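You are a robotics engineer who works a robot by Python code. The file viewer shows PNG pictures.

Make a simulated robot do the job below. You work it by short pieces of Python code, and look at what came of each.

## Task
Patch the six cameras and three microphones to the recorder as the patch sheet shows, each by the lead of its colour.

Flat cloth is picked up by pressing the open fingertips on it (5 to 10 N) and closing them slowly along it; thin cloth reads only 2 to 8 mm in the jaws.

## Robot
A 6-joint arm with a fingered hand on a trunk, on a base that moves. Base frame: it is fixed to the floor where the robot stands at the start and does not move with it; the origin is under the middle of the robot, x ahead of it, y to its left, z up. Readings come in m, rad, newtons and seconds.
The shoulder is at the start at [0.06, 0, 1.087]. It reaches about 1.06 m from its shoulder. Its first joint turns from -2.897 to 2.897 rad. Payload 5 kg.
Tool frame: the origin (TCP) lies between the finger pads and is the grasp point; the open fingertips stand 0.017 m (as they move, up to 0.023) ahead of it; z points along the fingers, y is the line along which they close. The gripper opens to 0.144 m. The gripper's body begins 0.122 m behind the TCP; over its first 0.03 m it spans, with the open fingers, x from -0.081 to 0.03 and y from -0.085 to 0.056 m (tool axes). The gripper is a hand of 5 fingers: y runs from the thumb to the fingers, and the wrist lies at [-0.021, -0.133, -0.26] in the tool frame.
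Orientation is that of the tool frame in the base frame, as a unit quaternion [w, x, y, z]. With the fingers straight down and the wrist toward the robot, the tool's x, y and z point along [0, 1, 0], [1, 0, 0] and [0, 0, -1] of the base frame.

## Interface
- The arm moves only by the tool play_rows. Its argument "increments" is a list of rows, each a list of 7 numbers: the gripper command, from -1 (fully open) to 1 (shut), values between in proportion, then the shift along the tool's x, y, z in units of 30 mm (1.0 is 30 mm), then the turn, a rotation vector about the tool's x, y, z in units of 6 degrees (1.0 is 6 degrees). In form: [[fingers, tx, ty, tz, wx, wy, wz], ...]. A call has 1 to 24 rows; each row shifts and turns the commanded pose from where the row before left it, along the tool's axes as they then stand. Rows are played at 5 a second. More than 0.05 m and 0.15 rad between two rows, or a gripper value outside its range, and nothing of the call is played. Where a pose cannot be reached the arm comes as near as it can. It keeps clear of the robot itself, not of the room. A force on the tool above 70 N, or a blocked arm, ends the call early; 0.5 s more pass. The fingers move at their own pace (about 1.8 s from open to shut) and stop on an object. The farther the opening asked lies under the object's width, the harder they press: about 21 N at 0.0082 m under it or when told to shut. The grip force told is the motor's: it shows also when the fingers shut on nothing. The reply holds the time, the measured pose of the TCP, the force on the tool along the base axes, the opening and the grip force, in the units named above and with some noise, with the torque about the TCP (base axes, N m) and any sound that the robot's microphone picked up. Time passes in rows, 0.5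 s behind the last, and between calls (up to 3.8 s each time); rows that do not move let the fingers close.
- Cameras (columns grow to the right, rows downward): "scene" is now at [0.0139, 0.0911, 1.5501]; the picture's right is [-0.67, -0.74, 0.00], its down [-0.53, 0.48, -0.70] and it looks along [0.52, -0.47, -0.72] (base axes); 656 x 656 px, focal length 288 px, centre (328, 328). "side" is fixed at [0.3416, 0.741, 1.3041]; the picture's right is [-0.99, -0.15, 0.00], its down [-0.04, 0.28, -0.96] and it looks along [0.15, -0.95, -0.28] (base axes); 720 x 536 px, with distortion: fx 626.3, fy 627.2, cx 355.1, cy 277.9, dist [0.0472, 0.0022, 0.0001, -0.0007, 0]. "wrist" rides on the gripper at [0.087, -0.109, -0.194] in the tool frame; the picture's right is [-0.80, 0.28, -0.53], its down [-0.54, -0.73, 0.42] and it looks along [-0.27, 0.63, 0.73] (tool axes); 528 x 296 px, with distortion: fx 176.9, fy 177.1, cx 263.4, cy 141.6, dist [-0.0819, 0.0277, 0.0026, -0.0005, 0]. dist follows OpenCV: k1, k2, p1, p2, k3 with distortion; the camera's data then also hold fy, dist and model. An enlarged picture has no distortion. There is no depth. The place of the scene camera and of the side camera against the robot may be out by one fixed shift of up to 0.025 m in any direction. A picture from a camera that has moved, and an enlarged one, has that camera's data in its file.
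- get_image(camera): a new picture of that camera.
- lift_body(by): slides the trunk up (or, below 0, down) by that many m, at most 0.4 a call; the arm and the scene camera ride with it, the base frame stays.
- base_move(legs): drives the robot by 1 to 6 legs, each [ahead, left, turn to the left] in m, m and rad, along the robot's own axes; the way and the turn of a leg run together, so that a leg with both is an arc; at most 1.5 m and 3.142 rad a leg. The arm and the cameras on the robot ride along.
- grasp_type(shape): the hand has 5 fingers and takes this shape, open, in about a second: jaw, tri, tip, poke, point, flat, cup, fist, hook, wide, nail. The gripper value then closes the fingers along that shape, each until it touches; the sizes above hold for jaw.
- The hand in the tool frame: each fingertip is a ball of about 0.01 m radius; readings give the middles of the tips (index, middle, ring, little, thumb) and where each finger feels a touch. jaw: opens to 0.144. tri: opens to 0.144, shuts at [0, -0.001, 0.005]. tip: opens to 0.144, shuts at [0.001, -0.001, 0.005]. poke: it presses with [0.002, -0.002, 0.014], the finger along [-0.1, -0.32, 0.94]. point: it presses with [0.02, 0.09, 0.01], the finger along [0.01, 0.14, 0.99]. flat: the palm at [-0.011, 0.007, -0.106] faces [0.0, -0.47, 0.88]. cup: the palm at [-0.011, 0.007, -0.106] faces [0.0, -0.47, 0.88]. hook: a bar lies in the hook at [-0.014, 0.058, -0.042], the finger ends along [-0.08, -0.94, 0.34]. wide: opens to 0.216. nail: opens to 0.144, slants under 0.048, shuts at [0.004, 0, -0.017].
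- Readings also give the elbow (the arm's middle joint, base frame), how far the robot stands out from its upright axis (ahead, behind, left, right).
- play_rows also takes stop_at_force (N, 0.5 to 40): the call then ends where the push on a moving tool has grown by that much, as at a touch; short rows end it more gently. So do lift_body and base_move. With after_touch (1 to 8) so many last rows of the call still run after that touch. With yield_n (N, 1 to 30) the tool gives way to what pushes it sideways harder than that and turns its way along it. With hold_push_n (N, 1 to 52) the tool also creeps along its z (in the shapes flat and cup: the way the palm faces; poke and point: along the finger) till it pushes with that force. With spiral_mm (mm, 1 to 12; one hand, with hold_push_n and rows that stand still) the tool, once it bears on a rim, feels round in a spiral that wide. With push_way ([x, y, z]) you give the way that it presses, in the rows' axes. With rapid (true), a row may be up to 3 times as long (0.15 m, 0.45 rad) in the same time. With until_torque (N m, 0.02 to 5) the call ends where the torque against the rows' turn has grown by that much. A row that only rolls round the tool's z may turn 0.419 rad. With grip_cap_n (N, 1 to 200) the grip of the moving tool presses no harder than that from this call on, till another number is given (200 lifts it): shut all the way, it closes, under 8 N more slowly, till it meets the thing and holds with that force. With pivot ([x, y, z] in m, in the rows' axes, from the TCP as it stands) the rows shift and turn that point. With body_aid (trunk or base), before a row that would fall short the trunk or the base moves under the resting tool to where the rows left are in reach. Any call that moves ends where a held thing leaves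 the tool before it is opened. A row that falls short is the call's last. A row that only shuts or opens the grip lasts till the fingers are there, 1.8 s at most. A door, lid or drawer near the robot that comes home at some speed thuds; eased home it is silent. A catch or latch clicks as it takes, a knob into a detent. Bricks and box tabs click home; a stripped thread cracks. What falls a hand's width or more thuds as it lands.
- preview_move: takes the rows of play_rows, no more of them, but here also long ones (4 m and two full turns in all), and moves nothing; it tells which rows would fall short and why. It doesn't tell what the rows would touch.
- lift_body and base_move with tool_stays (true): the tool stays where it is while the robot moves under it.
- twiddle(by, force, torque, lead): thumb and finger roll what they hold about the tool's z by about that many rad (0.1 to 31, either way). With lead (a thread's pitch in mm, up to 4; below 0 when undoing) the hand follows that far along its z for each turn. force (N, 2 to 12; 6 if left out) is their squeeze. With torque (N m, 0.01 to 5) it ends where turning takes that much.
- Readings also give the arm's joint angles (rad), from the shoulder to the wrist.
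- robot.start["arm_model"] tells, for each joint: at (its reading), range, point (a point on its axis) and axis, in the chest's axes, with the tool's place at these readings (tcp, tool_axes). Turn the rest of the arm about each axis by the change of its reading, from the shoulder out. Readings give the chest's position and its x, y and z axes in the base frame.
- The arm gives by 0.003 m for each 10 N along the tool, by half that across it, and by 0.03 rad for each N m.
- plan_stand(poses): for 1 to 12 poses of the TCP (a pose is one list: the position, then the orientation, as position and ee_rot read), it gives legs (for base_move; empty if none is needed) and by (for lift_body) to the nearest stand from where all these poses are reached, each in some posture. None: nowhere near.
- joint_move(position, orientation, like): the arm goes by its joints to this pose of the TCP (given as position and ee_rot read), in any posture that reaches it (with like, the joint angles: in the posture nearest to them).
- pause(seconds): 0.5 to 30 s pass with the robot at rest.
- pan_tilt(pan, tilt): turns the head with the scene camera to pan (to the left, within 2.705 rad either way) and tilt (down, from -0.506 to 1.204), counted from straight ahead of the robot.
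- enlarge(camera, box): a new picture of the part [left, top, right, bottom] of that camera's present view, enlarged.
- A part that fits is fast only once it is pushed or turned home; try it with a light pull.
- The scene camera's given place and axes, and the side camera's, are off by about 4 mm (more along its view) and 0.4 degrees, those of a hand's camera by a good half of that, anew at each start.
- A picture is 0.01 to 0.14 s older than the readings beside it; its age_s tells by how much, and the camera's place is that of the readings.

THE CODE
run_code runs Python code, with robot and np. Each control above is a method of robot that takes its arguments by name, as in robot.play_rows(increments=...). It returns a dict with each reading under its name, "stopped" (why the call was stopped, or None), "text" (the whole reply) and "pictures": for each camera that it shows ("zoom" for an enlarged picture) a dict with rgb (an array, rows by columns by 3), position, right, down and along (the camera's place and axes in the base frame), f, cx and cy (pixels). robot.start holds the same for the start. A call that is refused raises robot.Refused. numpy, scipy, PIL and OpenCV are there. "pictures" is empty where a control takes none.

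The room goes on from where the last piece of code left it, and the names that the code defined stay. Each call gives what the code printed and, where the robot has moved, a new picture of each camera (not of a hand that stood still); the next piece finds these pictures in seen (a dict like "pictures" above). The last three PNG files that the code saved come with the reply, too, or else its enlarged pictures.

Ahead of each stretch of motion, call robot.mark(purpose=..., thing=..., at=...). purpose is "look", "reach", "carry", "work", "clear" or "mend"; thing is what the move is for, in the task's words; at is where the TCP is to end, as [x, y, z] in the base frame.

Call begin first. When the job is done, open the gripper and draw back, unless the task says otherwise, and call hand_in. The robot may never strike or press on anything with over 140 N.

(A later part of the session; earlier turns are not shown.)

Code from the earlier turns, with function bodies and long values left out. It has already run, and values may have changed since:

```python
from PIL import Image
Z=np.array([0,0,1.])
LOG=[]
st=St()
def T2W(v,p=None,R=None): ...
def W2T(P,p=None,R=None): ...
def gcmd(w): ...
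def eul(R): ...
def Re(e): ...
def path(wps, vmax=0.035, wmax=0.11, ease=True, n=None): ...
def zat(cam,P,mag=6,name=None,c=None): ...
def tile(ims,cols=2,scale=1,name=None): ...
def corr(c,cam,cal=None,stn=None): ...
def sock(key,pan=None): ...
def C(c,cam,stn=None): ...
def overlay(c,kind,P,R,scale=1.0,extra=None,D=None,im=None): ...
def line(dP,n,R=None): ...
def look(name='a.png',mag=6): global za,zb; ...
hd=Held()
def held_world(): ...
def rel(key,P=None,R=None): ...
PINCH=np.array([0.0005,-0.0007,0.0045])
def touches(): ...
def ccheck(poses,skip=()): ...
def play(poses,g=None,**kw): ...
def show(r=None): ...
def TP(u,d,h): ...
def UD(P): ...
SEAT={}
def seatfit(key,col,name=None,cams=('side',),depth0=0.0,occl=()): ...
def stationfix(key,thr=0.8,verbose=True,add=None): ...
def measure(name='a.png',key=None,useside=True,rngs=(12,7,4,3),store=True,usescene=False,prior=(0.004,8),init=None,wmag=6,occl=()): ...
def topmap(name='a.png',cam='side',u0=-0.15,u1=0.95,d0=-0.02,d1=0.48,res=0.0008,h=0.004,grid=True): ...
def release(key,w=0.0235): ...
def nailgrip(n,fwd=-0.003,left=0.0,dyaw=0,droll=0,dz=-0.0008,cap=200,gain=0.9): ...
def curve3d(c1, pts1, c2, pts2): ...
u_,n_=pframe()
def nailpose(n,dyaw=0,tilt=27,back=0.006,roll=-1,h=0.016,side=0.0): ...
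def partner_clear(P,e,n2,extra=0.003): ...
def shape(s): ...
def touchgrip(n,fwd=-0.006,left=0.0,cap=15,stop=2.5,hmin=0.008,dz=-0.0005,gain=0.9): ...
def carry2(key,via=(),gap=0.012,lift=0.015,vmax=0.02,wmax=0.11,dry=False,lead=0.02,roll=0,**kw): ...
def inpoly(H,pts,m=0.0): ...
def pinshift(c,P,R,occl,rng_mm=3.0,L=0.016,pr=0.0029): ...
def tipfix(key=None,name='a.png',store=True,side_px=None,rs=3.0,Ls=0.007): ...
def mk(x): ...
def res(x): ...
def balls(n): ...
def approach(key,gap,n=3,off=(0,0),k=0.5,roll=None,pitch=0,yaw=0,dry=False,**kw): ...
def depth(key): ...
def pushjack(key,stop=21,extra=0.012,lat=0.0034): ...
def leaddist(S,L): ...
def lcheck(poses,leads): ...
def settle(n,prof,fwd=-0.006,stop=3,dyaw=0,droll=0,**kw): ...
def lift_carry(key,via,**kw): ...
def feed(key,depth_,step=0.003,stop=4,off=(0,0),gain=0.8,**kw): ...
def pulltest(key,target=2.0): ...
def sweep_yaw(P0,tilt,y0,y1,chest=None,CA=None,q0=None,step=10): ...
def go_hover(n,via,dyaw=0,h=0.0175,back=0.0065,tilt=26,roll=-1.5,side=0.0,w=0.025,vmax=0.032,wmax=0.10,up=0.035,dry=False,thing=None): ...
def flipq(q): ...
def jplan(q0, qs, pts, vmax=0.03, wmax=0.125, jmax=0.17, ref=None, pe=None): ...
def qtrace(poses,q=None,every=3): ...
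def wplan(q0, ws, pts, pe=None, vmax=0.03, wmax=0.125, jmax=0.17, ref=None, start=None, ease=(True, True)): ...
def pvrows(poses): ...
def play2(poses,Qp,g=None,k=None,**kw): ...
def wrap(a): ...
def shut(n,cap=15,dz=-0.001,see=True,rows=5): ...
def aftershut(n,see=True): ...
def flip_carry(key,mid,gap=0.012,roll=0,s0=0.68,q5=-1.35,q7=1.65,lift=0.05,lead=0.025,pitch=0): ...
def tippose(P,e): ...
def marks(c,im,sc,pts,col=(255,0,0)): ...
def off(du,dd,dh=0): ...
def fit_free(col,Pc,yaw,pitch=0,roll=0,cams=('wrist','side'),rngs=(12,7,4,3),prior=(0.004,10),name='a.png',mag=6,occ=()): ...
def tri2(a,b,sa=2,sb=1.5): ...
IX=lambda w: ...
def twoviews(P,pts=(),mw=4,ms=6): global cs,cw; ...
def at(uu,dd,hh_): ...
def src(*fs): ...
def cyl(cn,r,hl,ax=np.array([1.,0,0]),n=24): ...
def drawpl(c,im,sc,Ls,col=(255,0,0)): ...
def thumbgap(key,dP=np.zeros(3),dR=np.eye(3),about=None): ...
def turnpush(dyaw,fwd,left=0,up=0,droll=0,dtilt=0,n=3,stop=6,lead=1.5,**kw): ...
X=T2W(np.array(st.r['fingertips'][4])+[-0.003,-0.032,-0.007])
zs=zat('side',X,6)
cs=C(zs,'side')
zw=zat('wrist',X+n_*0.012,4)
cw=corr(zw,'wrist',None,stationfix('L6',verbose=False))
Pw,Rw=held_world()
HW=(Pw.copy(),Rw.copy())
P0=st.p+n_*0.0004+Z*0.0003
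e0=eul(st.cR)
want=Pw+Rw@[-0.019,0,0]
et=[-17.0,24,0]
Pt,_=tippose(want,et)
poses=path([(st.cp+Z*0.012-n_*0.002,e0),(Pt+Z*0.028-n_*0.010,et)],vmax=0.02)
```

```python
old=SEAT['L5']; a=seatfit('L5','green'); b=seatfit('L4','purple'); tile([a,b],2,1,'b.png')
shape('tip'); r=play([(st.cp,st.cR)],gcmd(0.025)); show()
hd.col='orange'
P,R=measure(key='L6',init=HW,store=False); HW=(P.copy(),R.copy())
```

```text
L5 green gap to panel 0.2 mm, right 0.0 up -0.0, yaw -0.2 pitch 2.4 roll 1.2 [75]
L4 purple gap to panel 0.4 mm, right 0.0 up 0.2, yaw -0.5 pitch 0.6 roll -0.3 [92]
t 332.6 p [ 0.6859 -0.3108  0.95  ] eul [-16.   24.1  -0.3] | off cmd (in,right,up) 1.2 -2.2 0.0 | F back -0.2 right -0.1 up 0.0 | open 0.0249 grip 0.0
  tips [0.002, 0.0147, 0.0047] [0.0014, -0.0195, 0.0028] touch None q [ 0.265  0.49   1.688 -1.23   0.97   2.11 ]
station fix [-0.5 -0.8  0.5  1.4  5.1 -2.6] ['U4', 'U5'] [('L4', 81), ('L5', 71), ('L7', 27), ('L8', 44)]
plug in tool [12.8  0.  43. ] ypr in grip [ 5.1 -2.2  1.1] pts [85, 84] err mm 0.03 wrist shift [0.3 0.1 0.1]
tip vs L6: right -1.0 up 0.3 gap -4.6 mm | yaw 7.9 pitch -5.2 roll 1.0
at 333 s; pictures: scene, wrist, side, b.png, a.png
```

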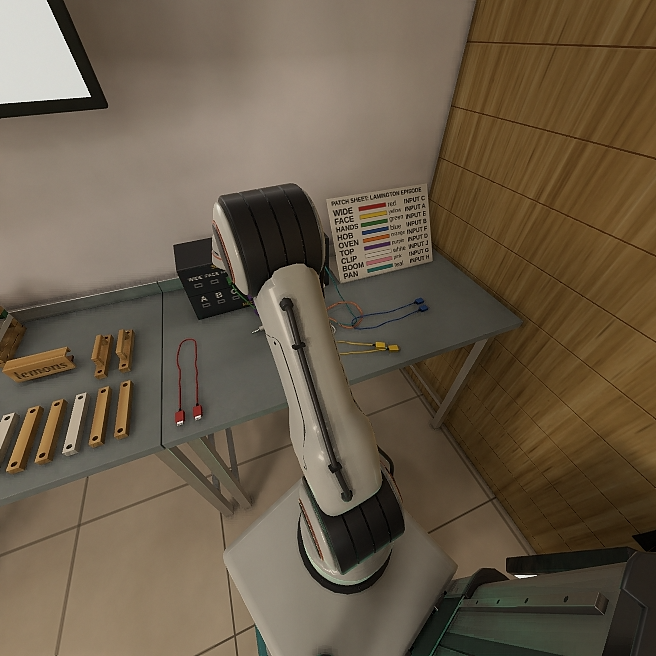

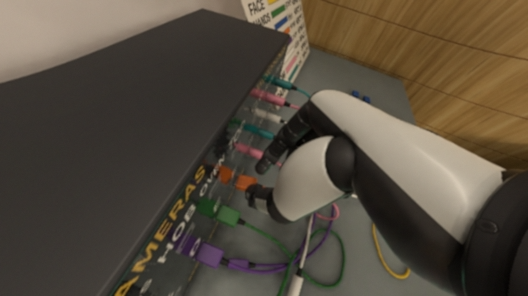

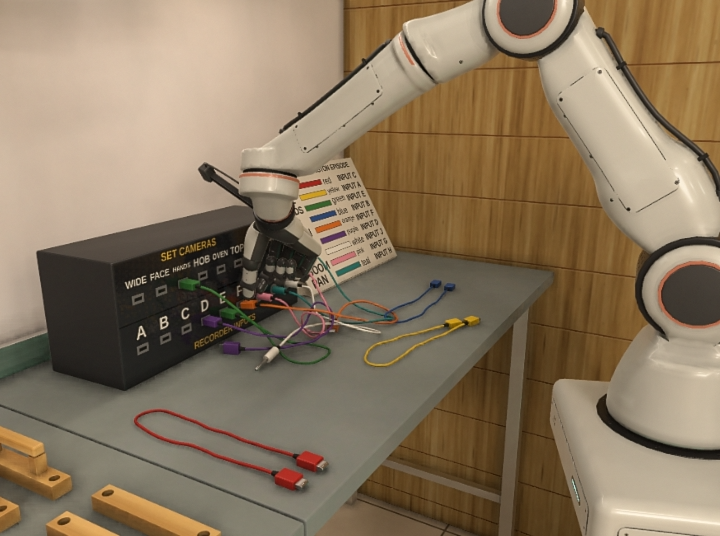

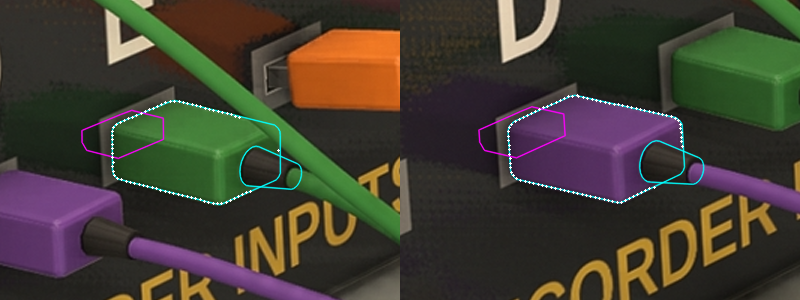

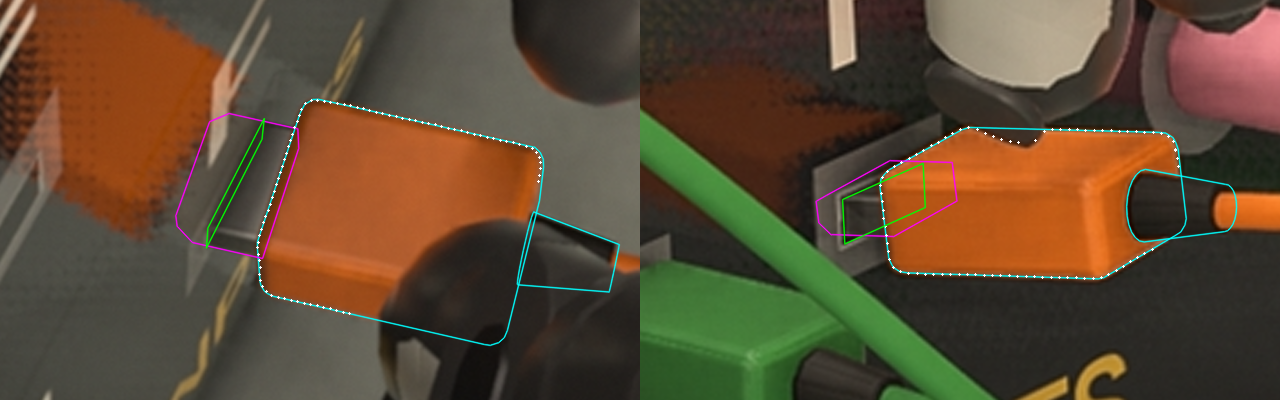

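```python
r=robot.get_image(camera='wrist'); print(r.keys()); print(r['text'][:900])
```

```text
dict_keys(['stopped', 'text', 'taken', 'pictures'])
taken
at 333 s; pictures: none, as the robot has not moved
```

```python
P,R=HW; want=P+R@[-0.0185,0,0]-Z*0.0003; et=[-16.5,24,0]
Pt,_=tippose(want,et); err=st.p-st.cp
r=play([(Pt+Z*0.021-n_*0.003-err*0.5,Re(et)),(Pt+Z*0.0185-n_*0.001-err*0.5,Re(et))],gcmd(0.025)); show()
for i in (0,4): print((R.T@(T2W(st.r['fingertips'][i])-P)*1000).round(1))
look()
```

```text
t 333.5 p [ 0.6921 -0.3148  0.9406] eul [-15.6  23.8  -0.4] | off cmd (in,right,up) 0.1 -1.5 0.9 | F back -0.2 right -0.1 up 0.2 | open 0.0227 grip 0.1
  tips [0.0009, 0.0218, 0.0066] [-0.0003, -0.0228, 0.0037] touch None q [ 0.271  0.518  1.669 -1.234  0.955  2.115]
[-22.1 -21.6  17.6]
[-21.   23.   18.8]
at 334 s; pictures: scene, wrist, side, a.png
```

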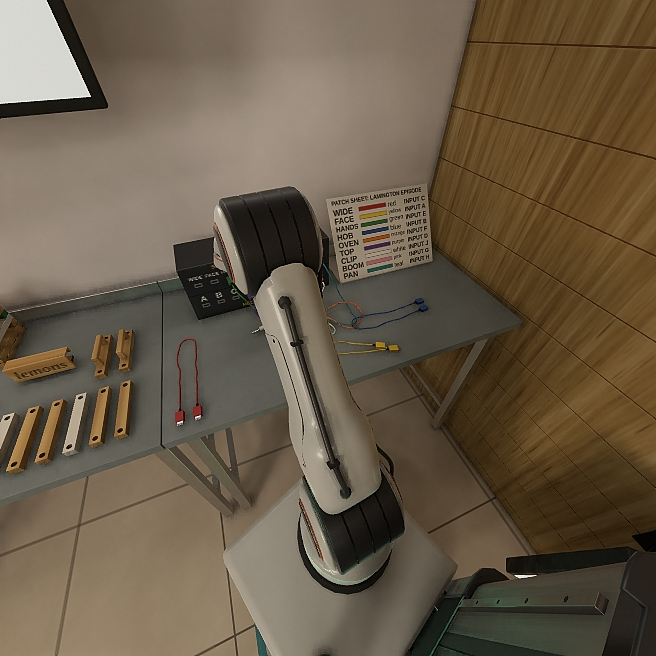

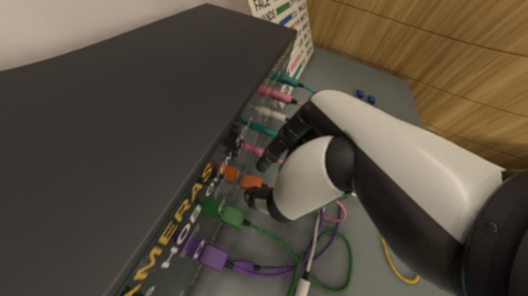

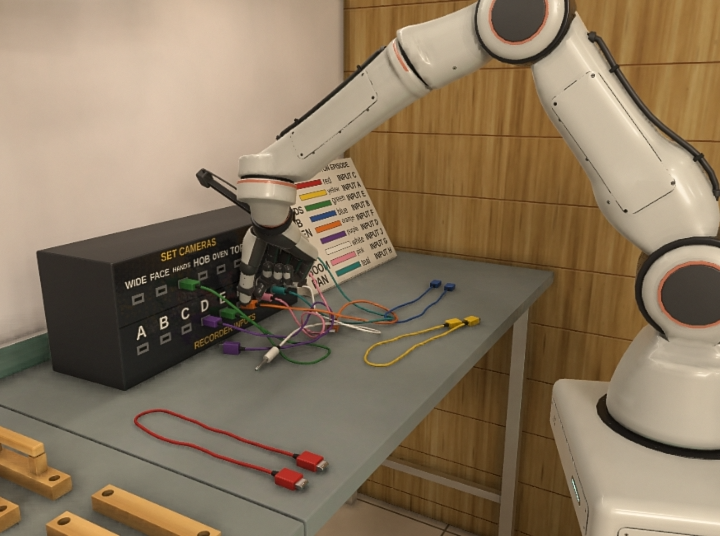

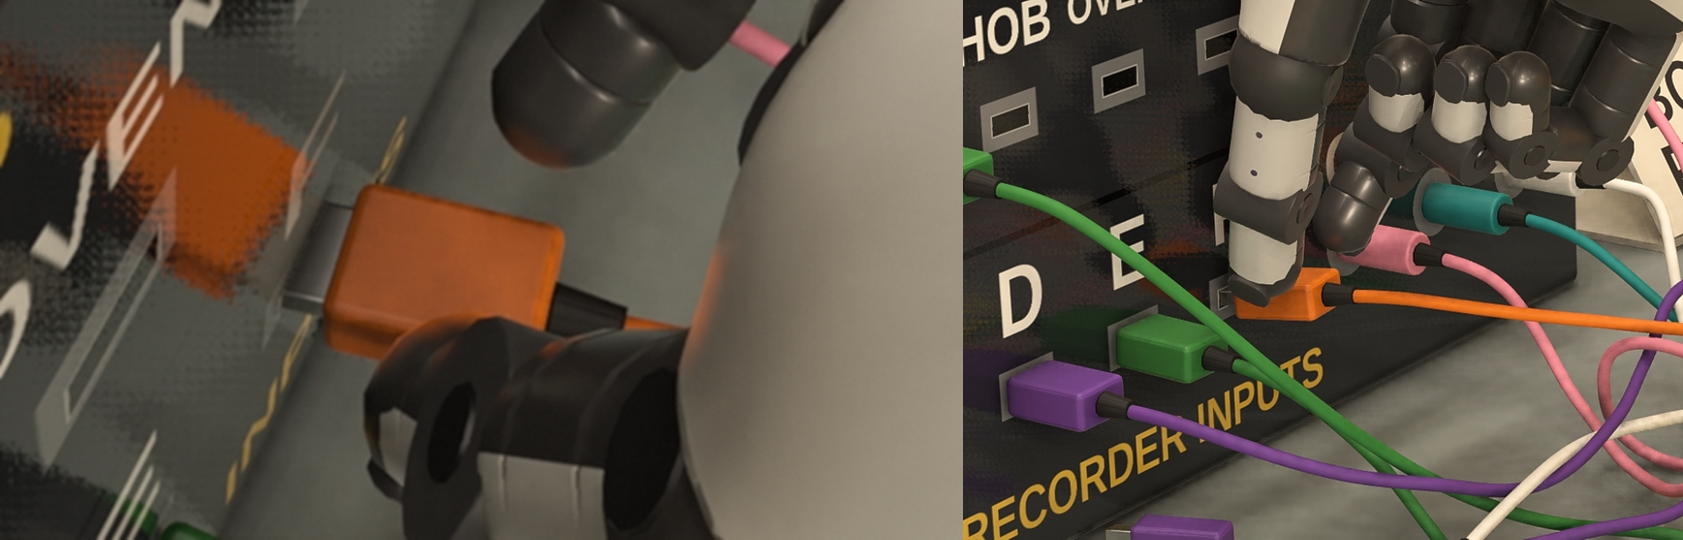

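```python
def tipdown(P,R,back=0.0195,hz=0.0003,stop=3):
    b=np.array([R.T@(T2W(st.r['fingertips'][i])-P) for i in (0,4)]).mean(0); d=R@(np.array([-back,0.0003,hz])-b); dz=Z*d[2]; dh=d-dz
    poses=[(st.cp+dh*min(1,2*s)+dz*s,st.cR) for s in (0.25,0.5,0.75,0.92,1.0)]
    r=play(poses,stop_at_force=stop); show()
    for i in (0,4): print((R.T@(T2W(st.r['fingertips'][i])-P)*1000).round(1))
    return r
P,R=HW; r=tipdown(P,R)
if not r['stopped']:
    r=play([(st.cp,st.cR)]*3,1,grip_cap_n=200); show(); hd.p=W2T(P); hd.R=st.R.T@R
    measure(key='L6'); touches()
```

```text
t 335.0 p [ 0.6927 -0.3159  0.9222] eul [-15.4  24.   -0.4] | off cmd (in,right,up) 0.6 -0.7 0.5 | F back -0.4 right 0.2 up -0.5 | open 0.0227 grip 0.1
  tips [0.0009, 0.0218, 0.0066] [-0.0003, -0.0228, 0.0037] touch None q [ 0.272  0.548  1.674 -1.255  0.93   2.161]
[-19.6 -22.9  -0.7]
[-18.5  21.8   0.5]
t 336.5 p [ 0.6927 -0.3154  0.9223] eul [-15.4  23.9  -0.4] | off cmd (in,right,up) 0.5 -1.1 0.6 | F back 0.7 right 0.4 up 0.2 | open 0.0113 grip 21.0
  tips [0.0011, 0.0167, 0.0053] [-0.0001, -0.0174, 0.0046] touch [[-0.0004, 0.0104, 0.0058], None, None, None, [0.0005, -0.0099, 0.0047]] q [ 0.271  0.546  1.674 -1.255  0.932  2.161]
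station fix [ 0.3 -0.1 -0.5  2.3  0.8 -2.4] ['U4'] [('L4', 91), ('L5', 80), ('L7', 28), ('L8', 46)]
plug in tool [17.  -2.  14.5] ypr in grip [ 6.4 -1.8  1.6] pts [59, 14] err mm 0.03 wrist shift [0.6 0.2 0.1]
tip vs L6: right -1.3 up 0.4 gap -4.7 mm | yaw 9.8 pitch -4.9 roll 1.6
 finger 0 in plug frame: touch [-20.7 -10.2  -0.5] ball [-20.4 -16.5   0.8]
 finger 4 in plug frame: touch [-18.2  10.    0.4] ball [-17.9  17.5  -0. ]
at 337 s; pictures: scene, wrist, side, a.png
```

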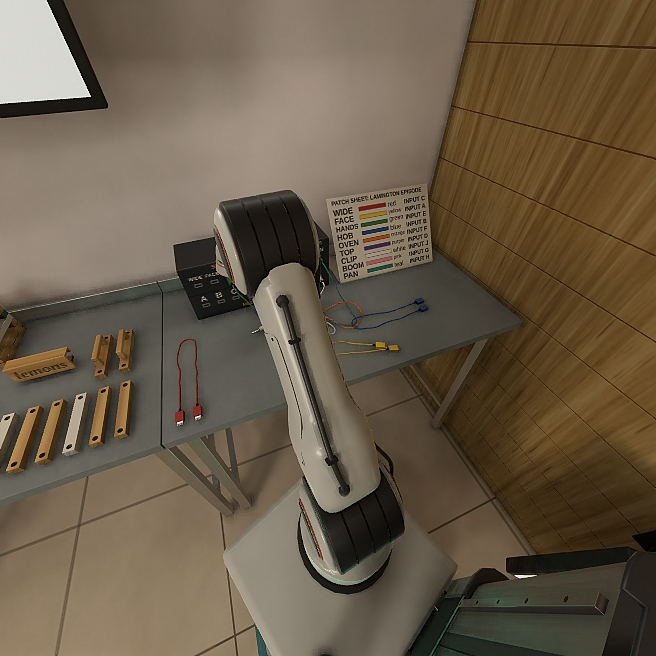

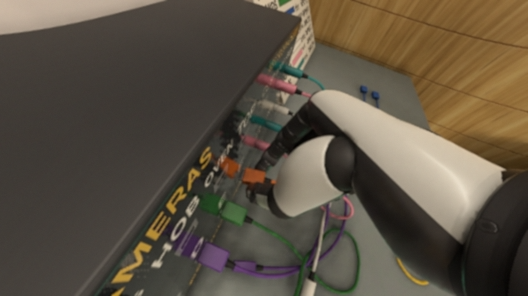

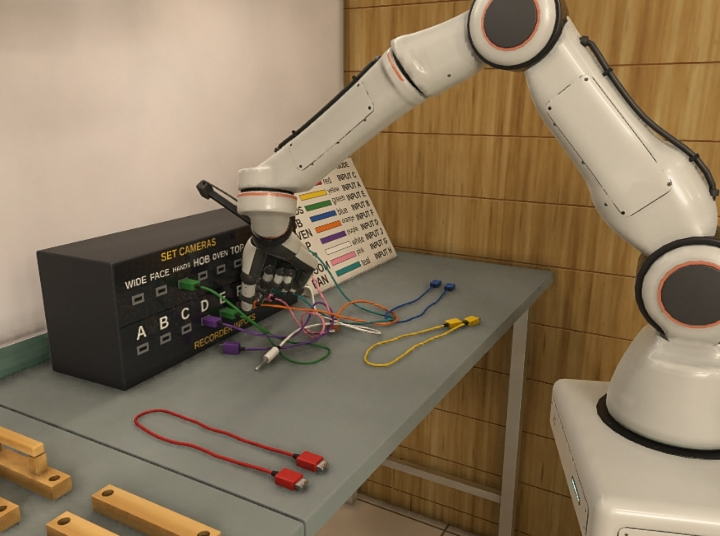

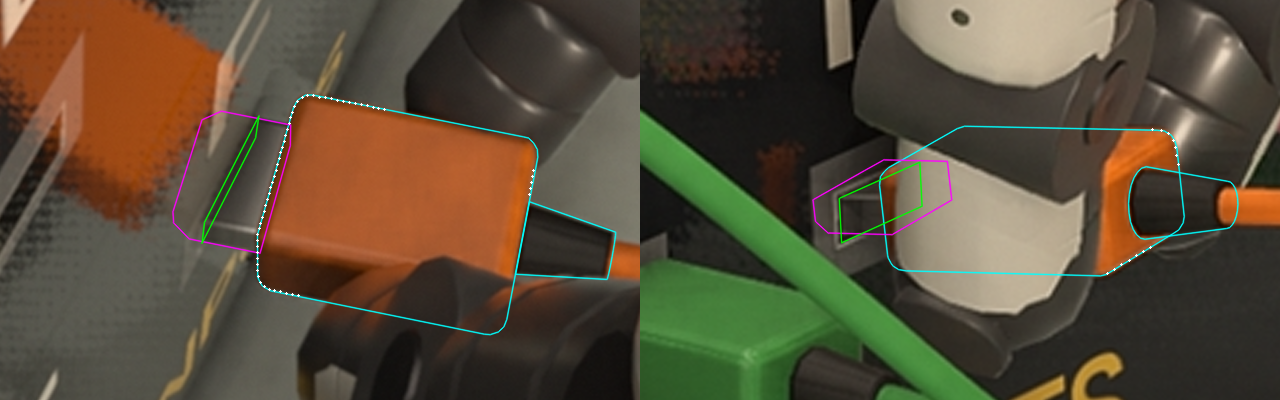

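```python
robot.mark(purpose='work',thing='orange plug into input F',at=list(sock('L6')-n_*0.019-st.R@PINCH))
def pinoff(key):
    P,R=held_world(); b=np.array([R.T@(T2W(st.r['fingertips'][i])-P) for i in (0,4)]).mean(0); X=P+R@[b[0],0,0]-sock(key); return X@u_,X[2]
o=pinoff('L6'); print(o)
r=turnpush(-5,0.002,left=o[0]+0.0003,up=-o[1]+0.0002,dtilt=2,n=3,stop=9,lead=1.0)
measure(key='L6'); touches(); print(pinoff('L6'))
```

```text
(np.float64(0.0036800468497621324), np.float64(0.002864067648048585))
t 337.6 p [ 0.6944 -0.3124  0.919 ] eul [-20.7  25.8  -0.2] | off cmd (in,right,up) -0.7 -0.3 0.0 | F back 5.2 right 2.2 up 1.6 | open 0.0112 grip 21.1
  tips [0.0011, 0.0167, 0.0053] [-0.0001, -0.0174, 0.0046] touch [[0.0002, 0.0101, 0.0059], None, None, None, [-0.0003, -0.0104, 0.0041]] q [ 0.246  0.572  1.655 -1.279  1.     2.25 ]
station fix [ 0.4  0.1 -0.1  2.  -1.2 -2.8] [] [('L4', 94), ('L5', 78), ('L7', 43), ('L8', 49)]
plug in tool [16.7 -1.2 12.3] ypr in grip [5.9 3.2 1.1] pts [59, 22] err mm 0.05 wrist shift [0.5 0.1 0.1]
tip vs L6: right -1.0 up 0.8 gap -4.5 mm | yaw 4.0 pitch 1.9 roll 1.0
 finger 0 in plug frame: touch [-18.7  -9.5  -0.6] ball [-18.8 -16.1   0.5]
 finger 4 in plug frame: touch [-17.8  11.1   0.3] ball [-16.7  18.   -0.2]
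(np.float64(0.0009792936673789817), np.float64(-0.00010071514593779085))
at 338 s; pictures: scene, wrist, side, a.png
```

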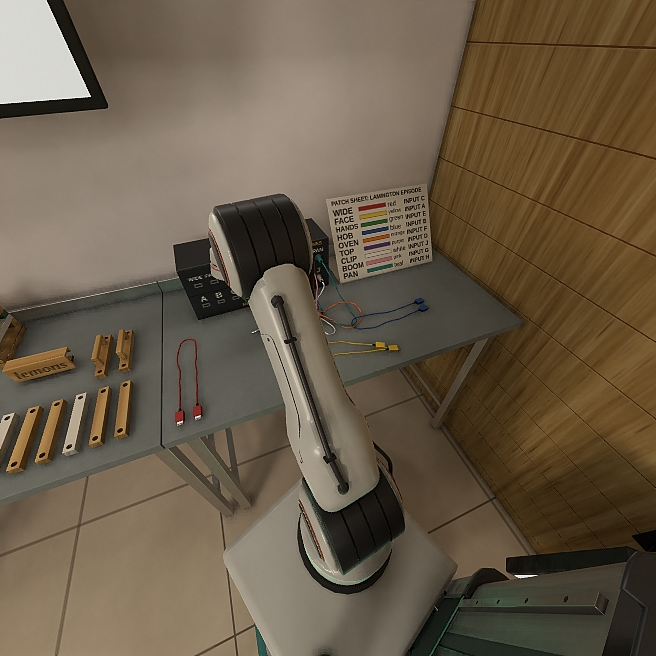

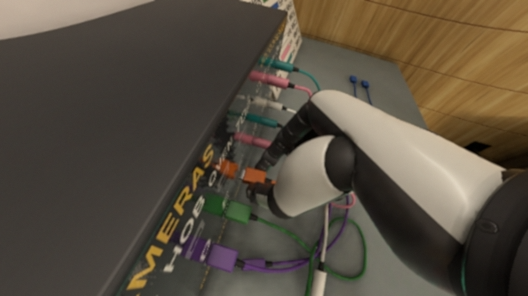

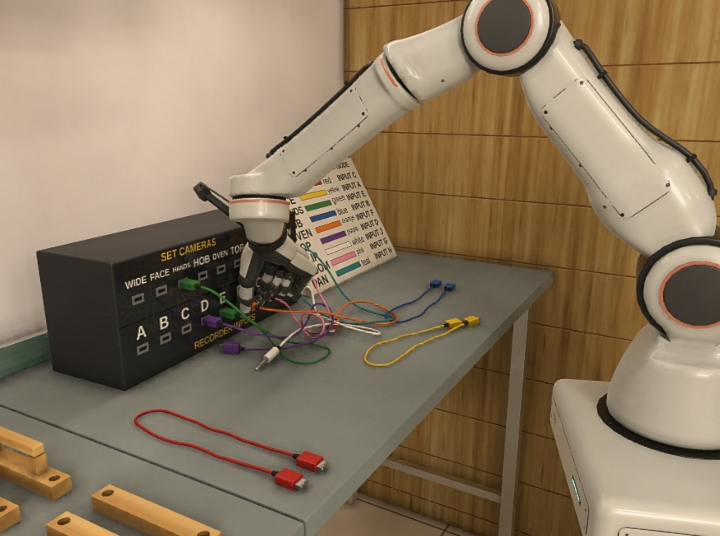

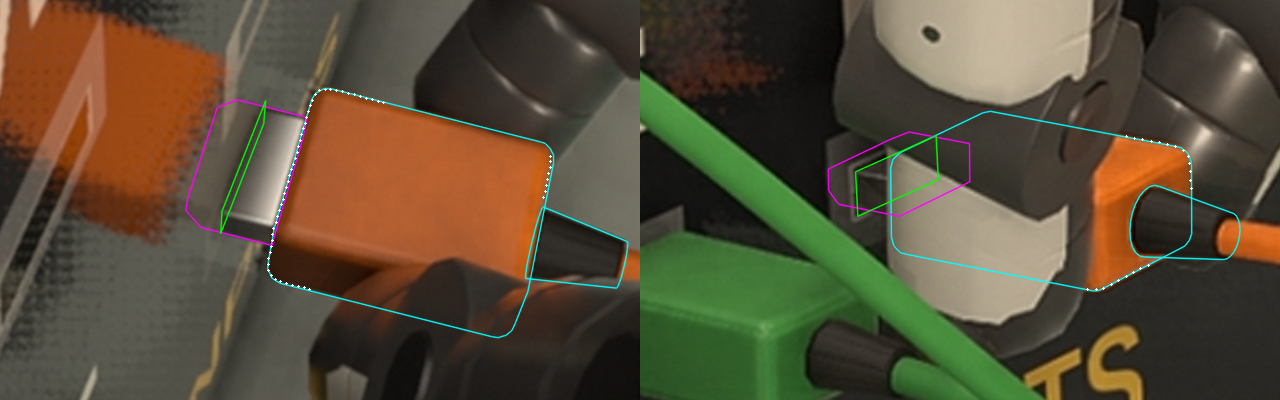

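```python
r=turnpush(-1,0.0125,left=0.0036,up=0.0,n=4,stop=16,lead=1.3)
measure(key='L6'); touches(); print(pinoff('L6'))
```

```text
HEARD snap
t 338.9 p [ 0.7012 -0.3111  0.9187] eul [-22.2  25.8  -0.1] | off cmd (in,right,up) -7.2 -0.1 -0.3 | F back 17.7 right 2.7 up 2.4 | open 0.0112 grip 20.7
  tips [0.0015, 0.0182, 0.0057] [-0.0005, -0.0161, 0.0034] touch [[-0.0002, 0.0119, 0.0056], None, None, None, [-0.0009, -0.0072, 0.0047]] q [ 0.237  0.602  1.604 -1.267  1.038  2.232]
station fix [-0.2  0.1  0.   1.8 -0.4 -3.1] [] [('L4', 95), ('L5', 62), ('L7', 35), ('L8', 51)]
plug in tool [16.5  1.1 11.4] ypr in grip [4.4 4.1 1.7] pts [13, 25] err mm 0.04 wrist shift [ 0.2  0.1 -0.1]
tip vs L6: right -1.1 up 1.4 gap -9.9 mm | yaw 1.1 pitch 2.9 roll 1.7
 finger 0 in plug frame: touch [-18.4  -9.4  -0.8] ball [-17.3 -15.8  -0. ]
 finger 4 in plug frame: touch [-17.9   9.7  -0.9] ball [-17.4  18.6   0.1]
(np.float64(-0.0005429261772054454), np.float64(1.556246444522902e-05))
at 339 s; pictures: scene, wrist, side, a.png
```

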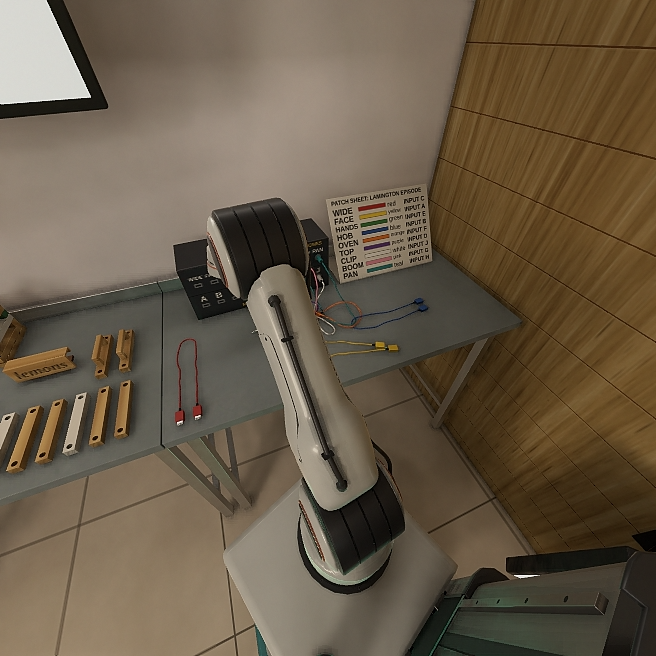

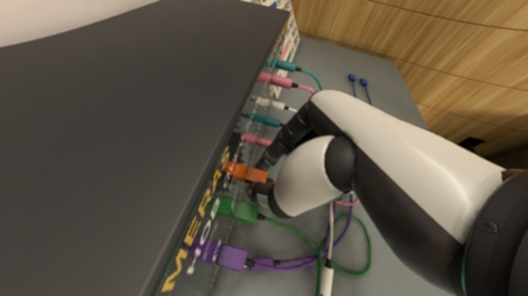

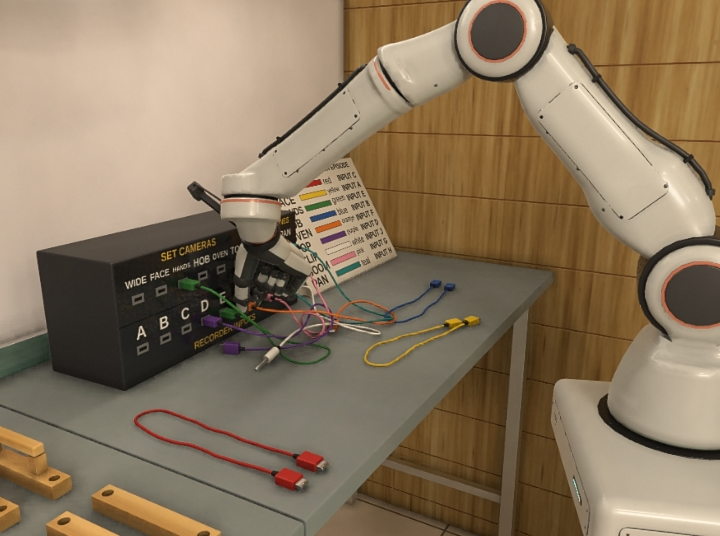

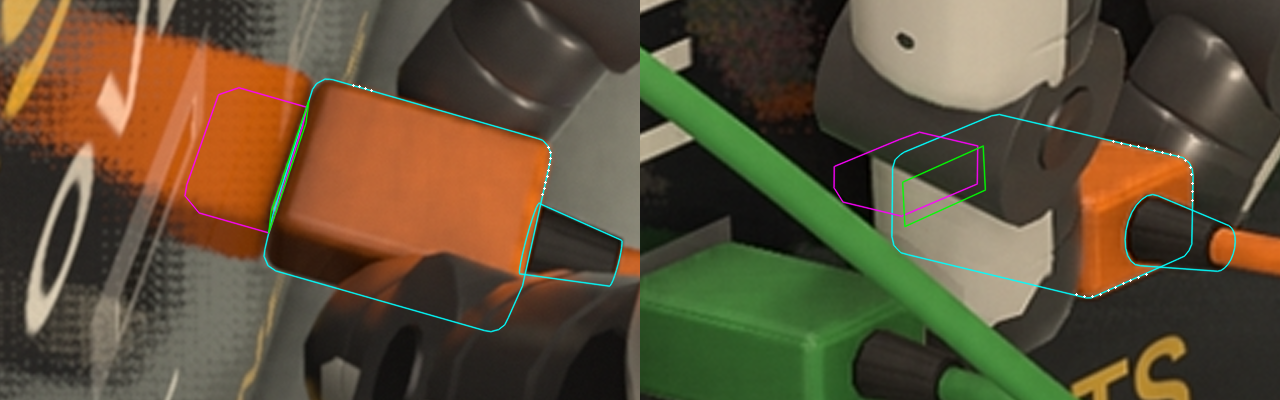

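```python
robot.mark(purpose='work',thing='light pull on the plug in input F',at=list(st.p))
d=-n_*0.0079+u_*0.002+Z*0.0002; poses=line(d,3); poses+=[poses[-1]]*2; r=play(poses); show()
measure(key='L6',store=False)
```

```text
t 340.1 p [ 0.6994 -0.3117  0.9193] eul [-21.7  25.9  -0.1] | off cmd (in,right,up) -0.8 -1.0 0.1 | F back 3.5 right 1.9 up 1.1 | open 0.0123 grip 21.1
  tips [0.0015, 0.0182, 0.0057] [-0.0001, -0.0169, 0.0039] touch [[0.0002, 0.0107, 0.0057], None, None, None, [-0.0002, -0.0092, 0.0041]] q [ 0.241  0.59   1.625 -1.274  1.021  2.246]
station fix [-0.9 -0.  -0.6  6.8  0.2 -4. ] [] [('L4', 92), ('L5', 65), ('L7', 33), ('L8', 50)]
plug in tool [17.5  0.5 13. ] ypr in grip [2.5 2.2 1.7] pts [20, 23] err mm 0.03 wrist shift [ 0.1  0.  -0. ]
tip vs L6: right -0.4 up 0.7 gap -10.0 mm | yaw -0.3 pitch 1.1 roll 1.6
at 340 s; pictures: scene, wrist, side, a.png
```

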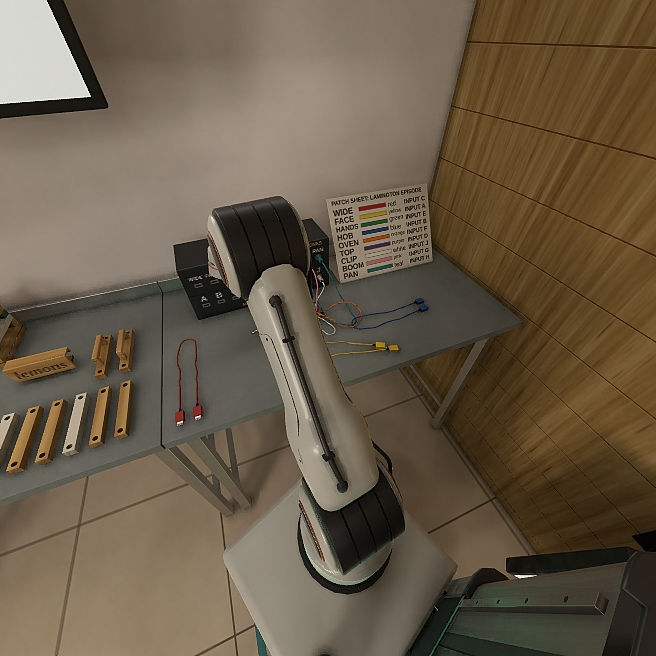

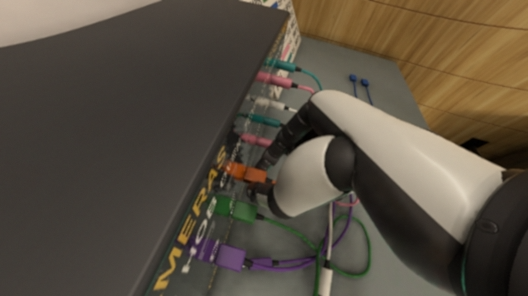

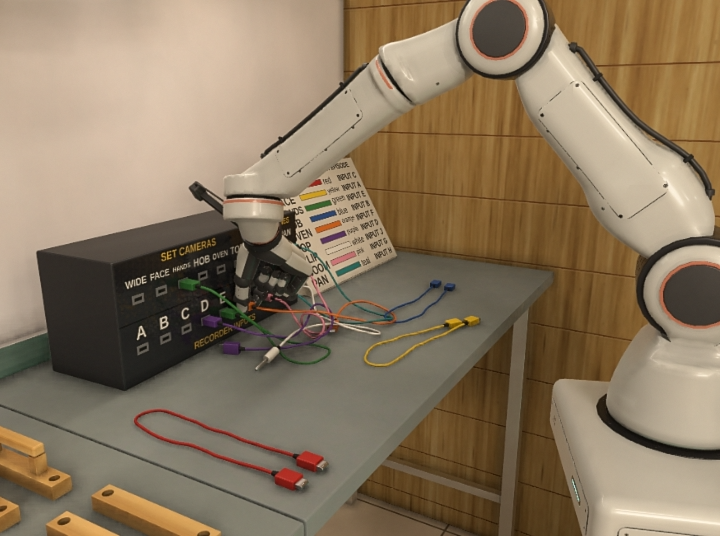

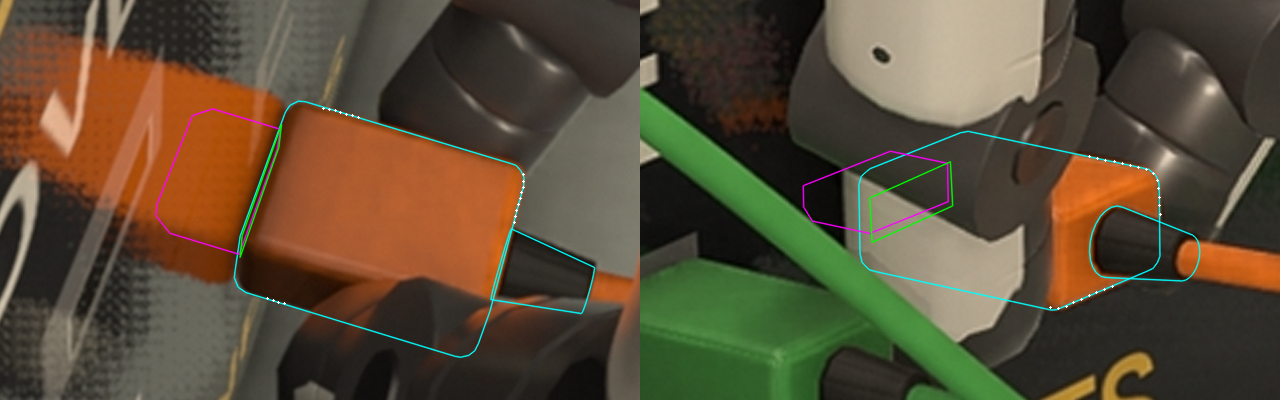

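```python
d=-n_*0.0029+u_*0.0009; poses=line(d,2); poses+=[poses[-1]]*2; r=play(poses); show()
P,R=measure(key='L6',store=False)
if rel('L6',P,R)[2]<-0.0092:
    release('L6',0.0225); show()
    poses=path([(st.cp+Z*0.018-n_*0.002,eul(st.cR)),(st.cp+Z*0.04-n_*0.03,eul(st.cR))],vmax=0.02); ccheck(poses,skip=('L6',)); r=play(poses); show()
    tile([seatfit('L6','orange'),seatfit('L5','green')],2,1,'b.png')
```

```text
t 341.2 p [ 0.6986 -0.3111  0.9189] eul [-21.4  26.   -0.1] | off cmd (in,right,up) 1.1 -2.2 -0.3 | F back -1.5 right 0.9 up 0.0 | open 0.0122 grip 21.1
  tips [0.0005, 0.0175, 0.0059] [-0.0001, -0.0169, 0.0039] touch [[0.0013, 0.0102, 0.0062], None, None, None, [-0.0003, -0.0093, 0.0045]] q [ 0.243  0.585  1.632 -1.276  1.014  2.25 ]
station fix [ 0.3  0.4  1.3  1.6 -1.  -1.8] [] [('L4', 94), ('L5', 65), ('L7', 37), ('L8', 49)]
plug in tool [18.3  1.4 13.6] ypr in grip [ 1.1 -0.1  1. ] pts [13, 19] err mm 0.02 wrist shift [-0. -0.  0.]
tip vs L6: right 0.3 up -0.2 gap -10.0 mm | yaw -1.4 pitch -1.1 roll 0.9
tip vs L6: right 0.3 up -0.2 gap -10.0 mm | yaw -1.4 pitch -1.1 roll 0.9
t 342.7 p [ 0.6981 -0.311   0.9188] eul [-21.4  26.   -0.1] | off cmd (in,right,up) 0.6 -2.1 -0.4 | F back -0.6 right 0.2 up 0.3 | open 0.0235 grip 0.0
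  tips [-0.0003, 0.0222, 0.0063] [0.0001, -0.0228, 0.0037] touch None q [ 0.243  0.585  1.634 -1.276  1.014  2.25 ]
rows 5, box 7 mm (row 0, ball 43), plugs 3 mm (row 0, ball 0), table 48, joint step 0.05, ik err 0.0000, q [ 0.23  0.46  0.    1.72 -1.26  1.06  2.21]
t 344.2 p [ 0.6697 -0.3023  0.9584] eul [-21.4  26.   -0.1] | off cmd (in,right,up) 1.0 -1.1 -0.8 | F back -0.7 right 1.1 up 0.3 | open 0.0234 grip 0.1
  tips [-0.0003, 0.0222, 0.0063] [0.0001, -0.0228, 0.0037] touch None q [ 0.237  0.45   1.735 -1.26   1.04   2.21 ]
L6 orange gap to panel -0.2 mm, right 0.0 up 0.2, yaw 0.7 pitch 0.1 roll 1.7 [85]
L5 green gap to panel 0.3 mm, right 0.0 up -0.0, yaw -0.4 pitch 2.2 roll 1.0 [75]
at 344 s; pictures: scene, wrist, side, a.png, b.png
```

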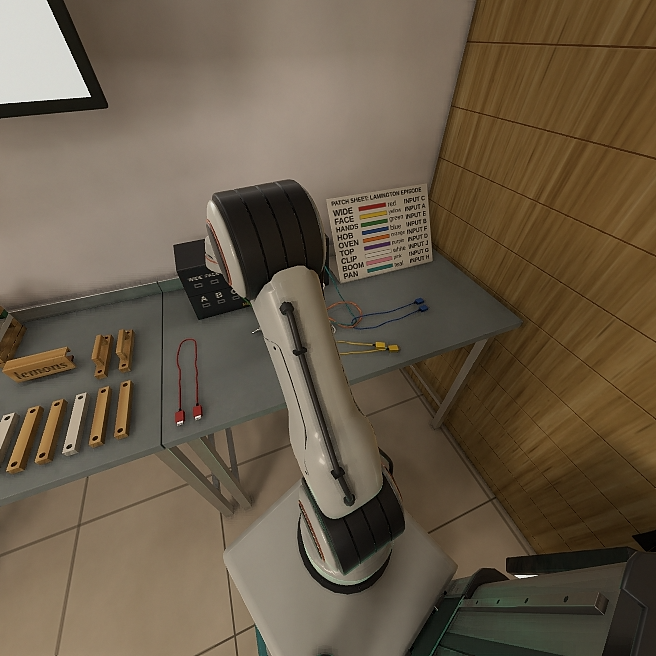

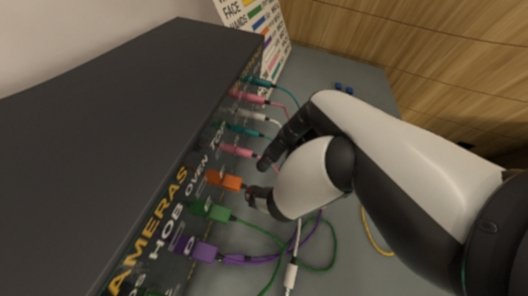

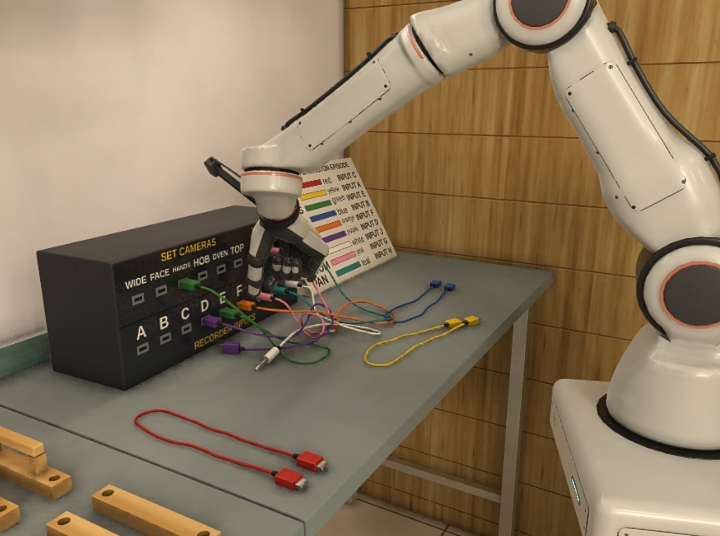

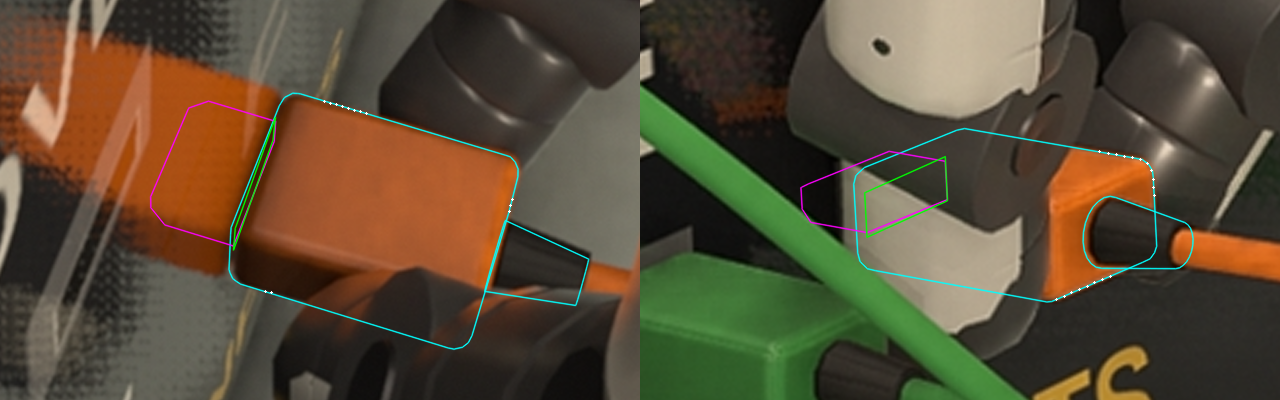

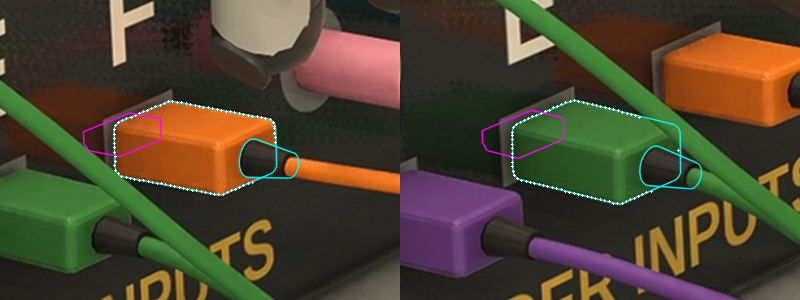

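```python
twoviews(TP(0.24,0.13,0.02),mw=2.6,ms=3.6)
topmap('c.png',u0=0.0,u1=0.9,d1=0.42,res=0.00065)
```

```text
at 344 s; pictures: a.png, b.png, c.png
```

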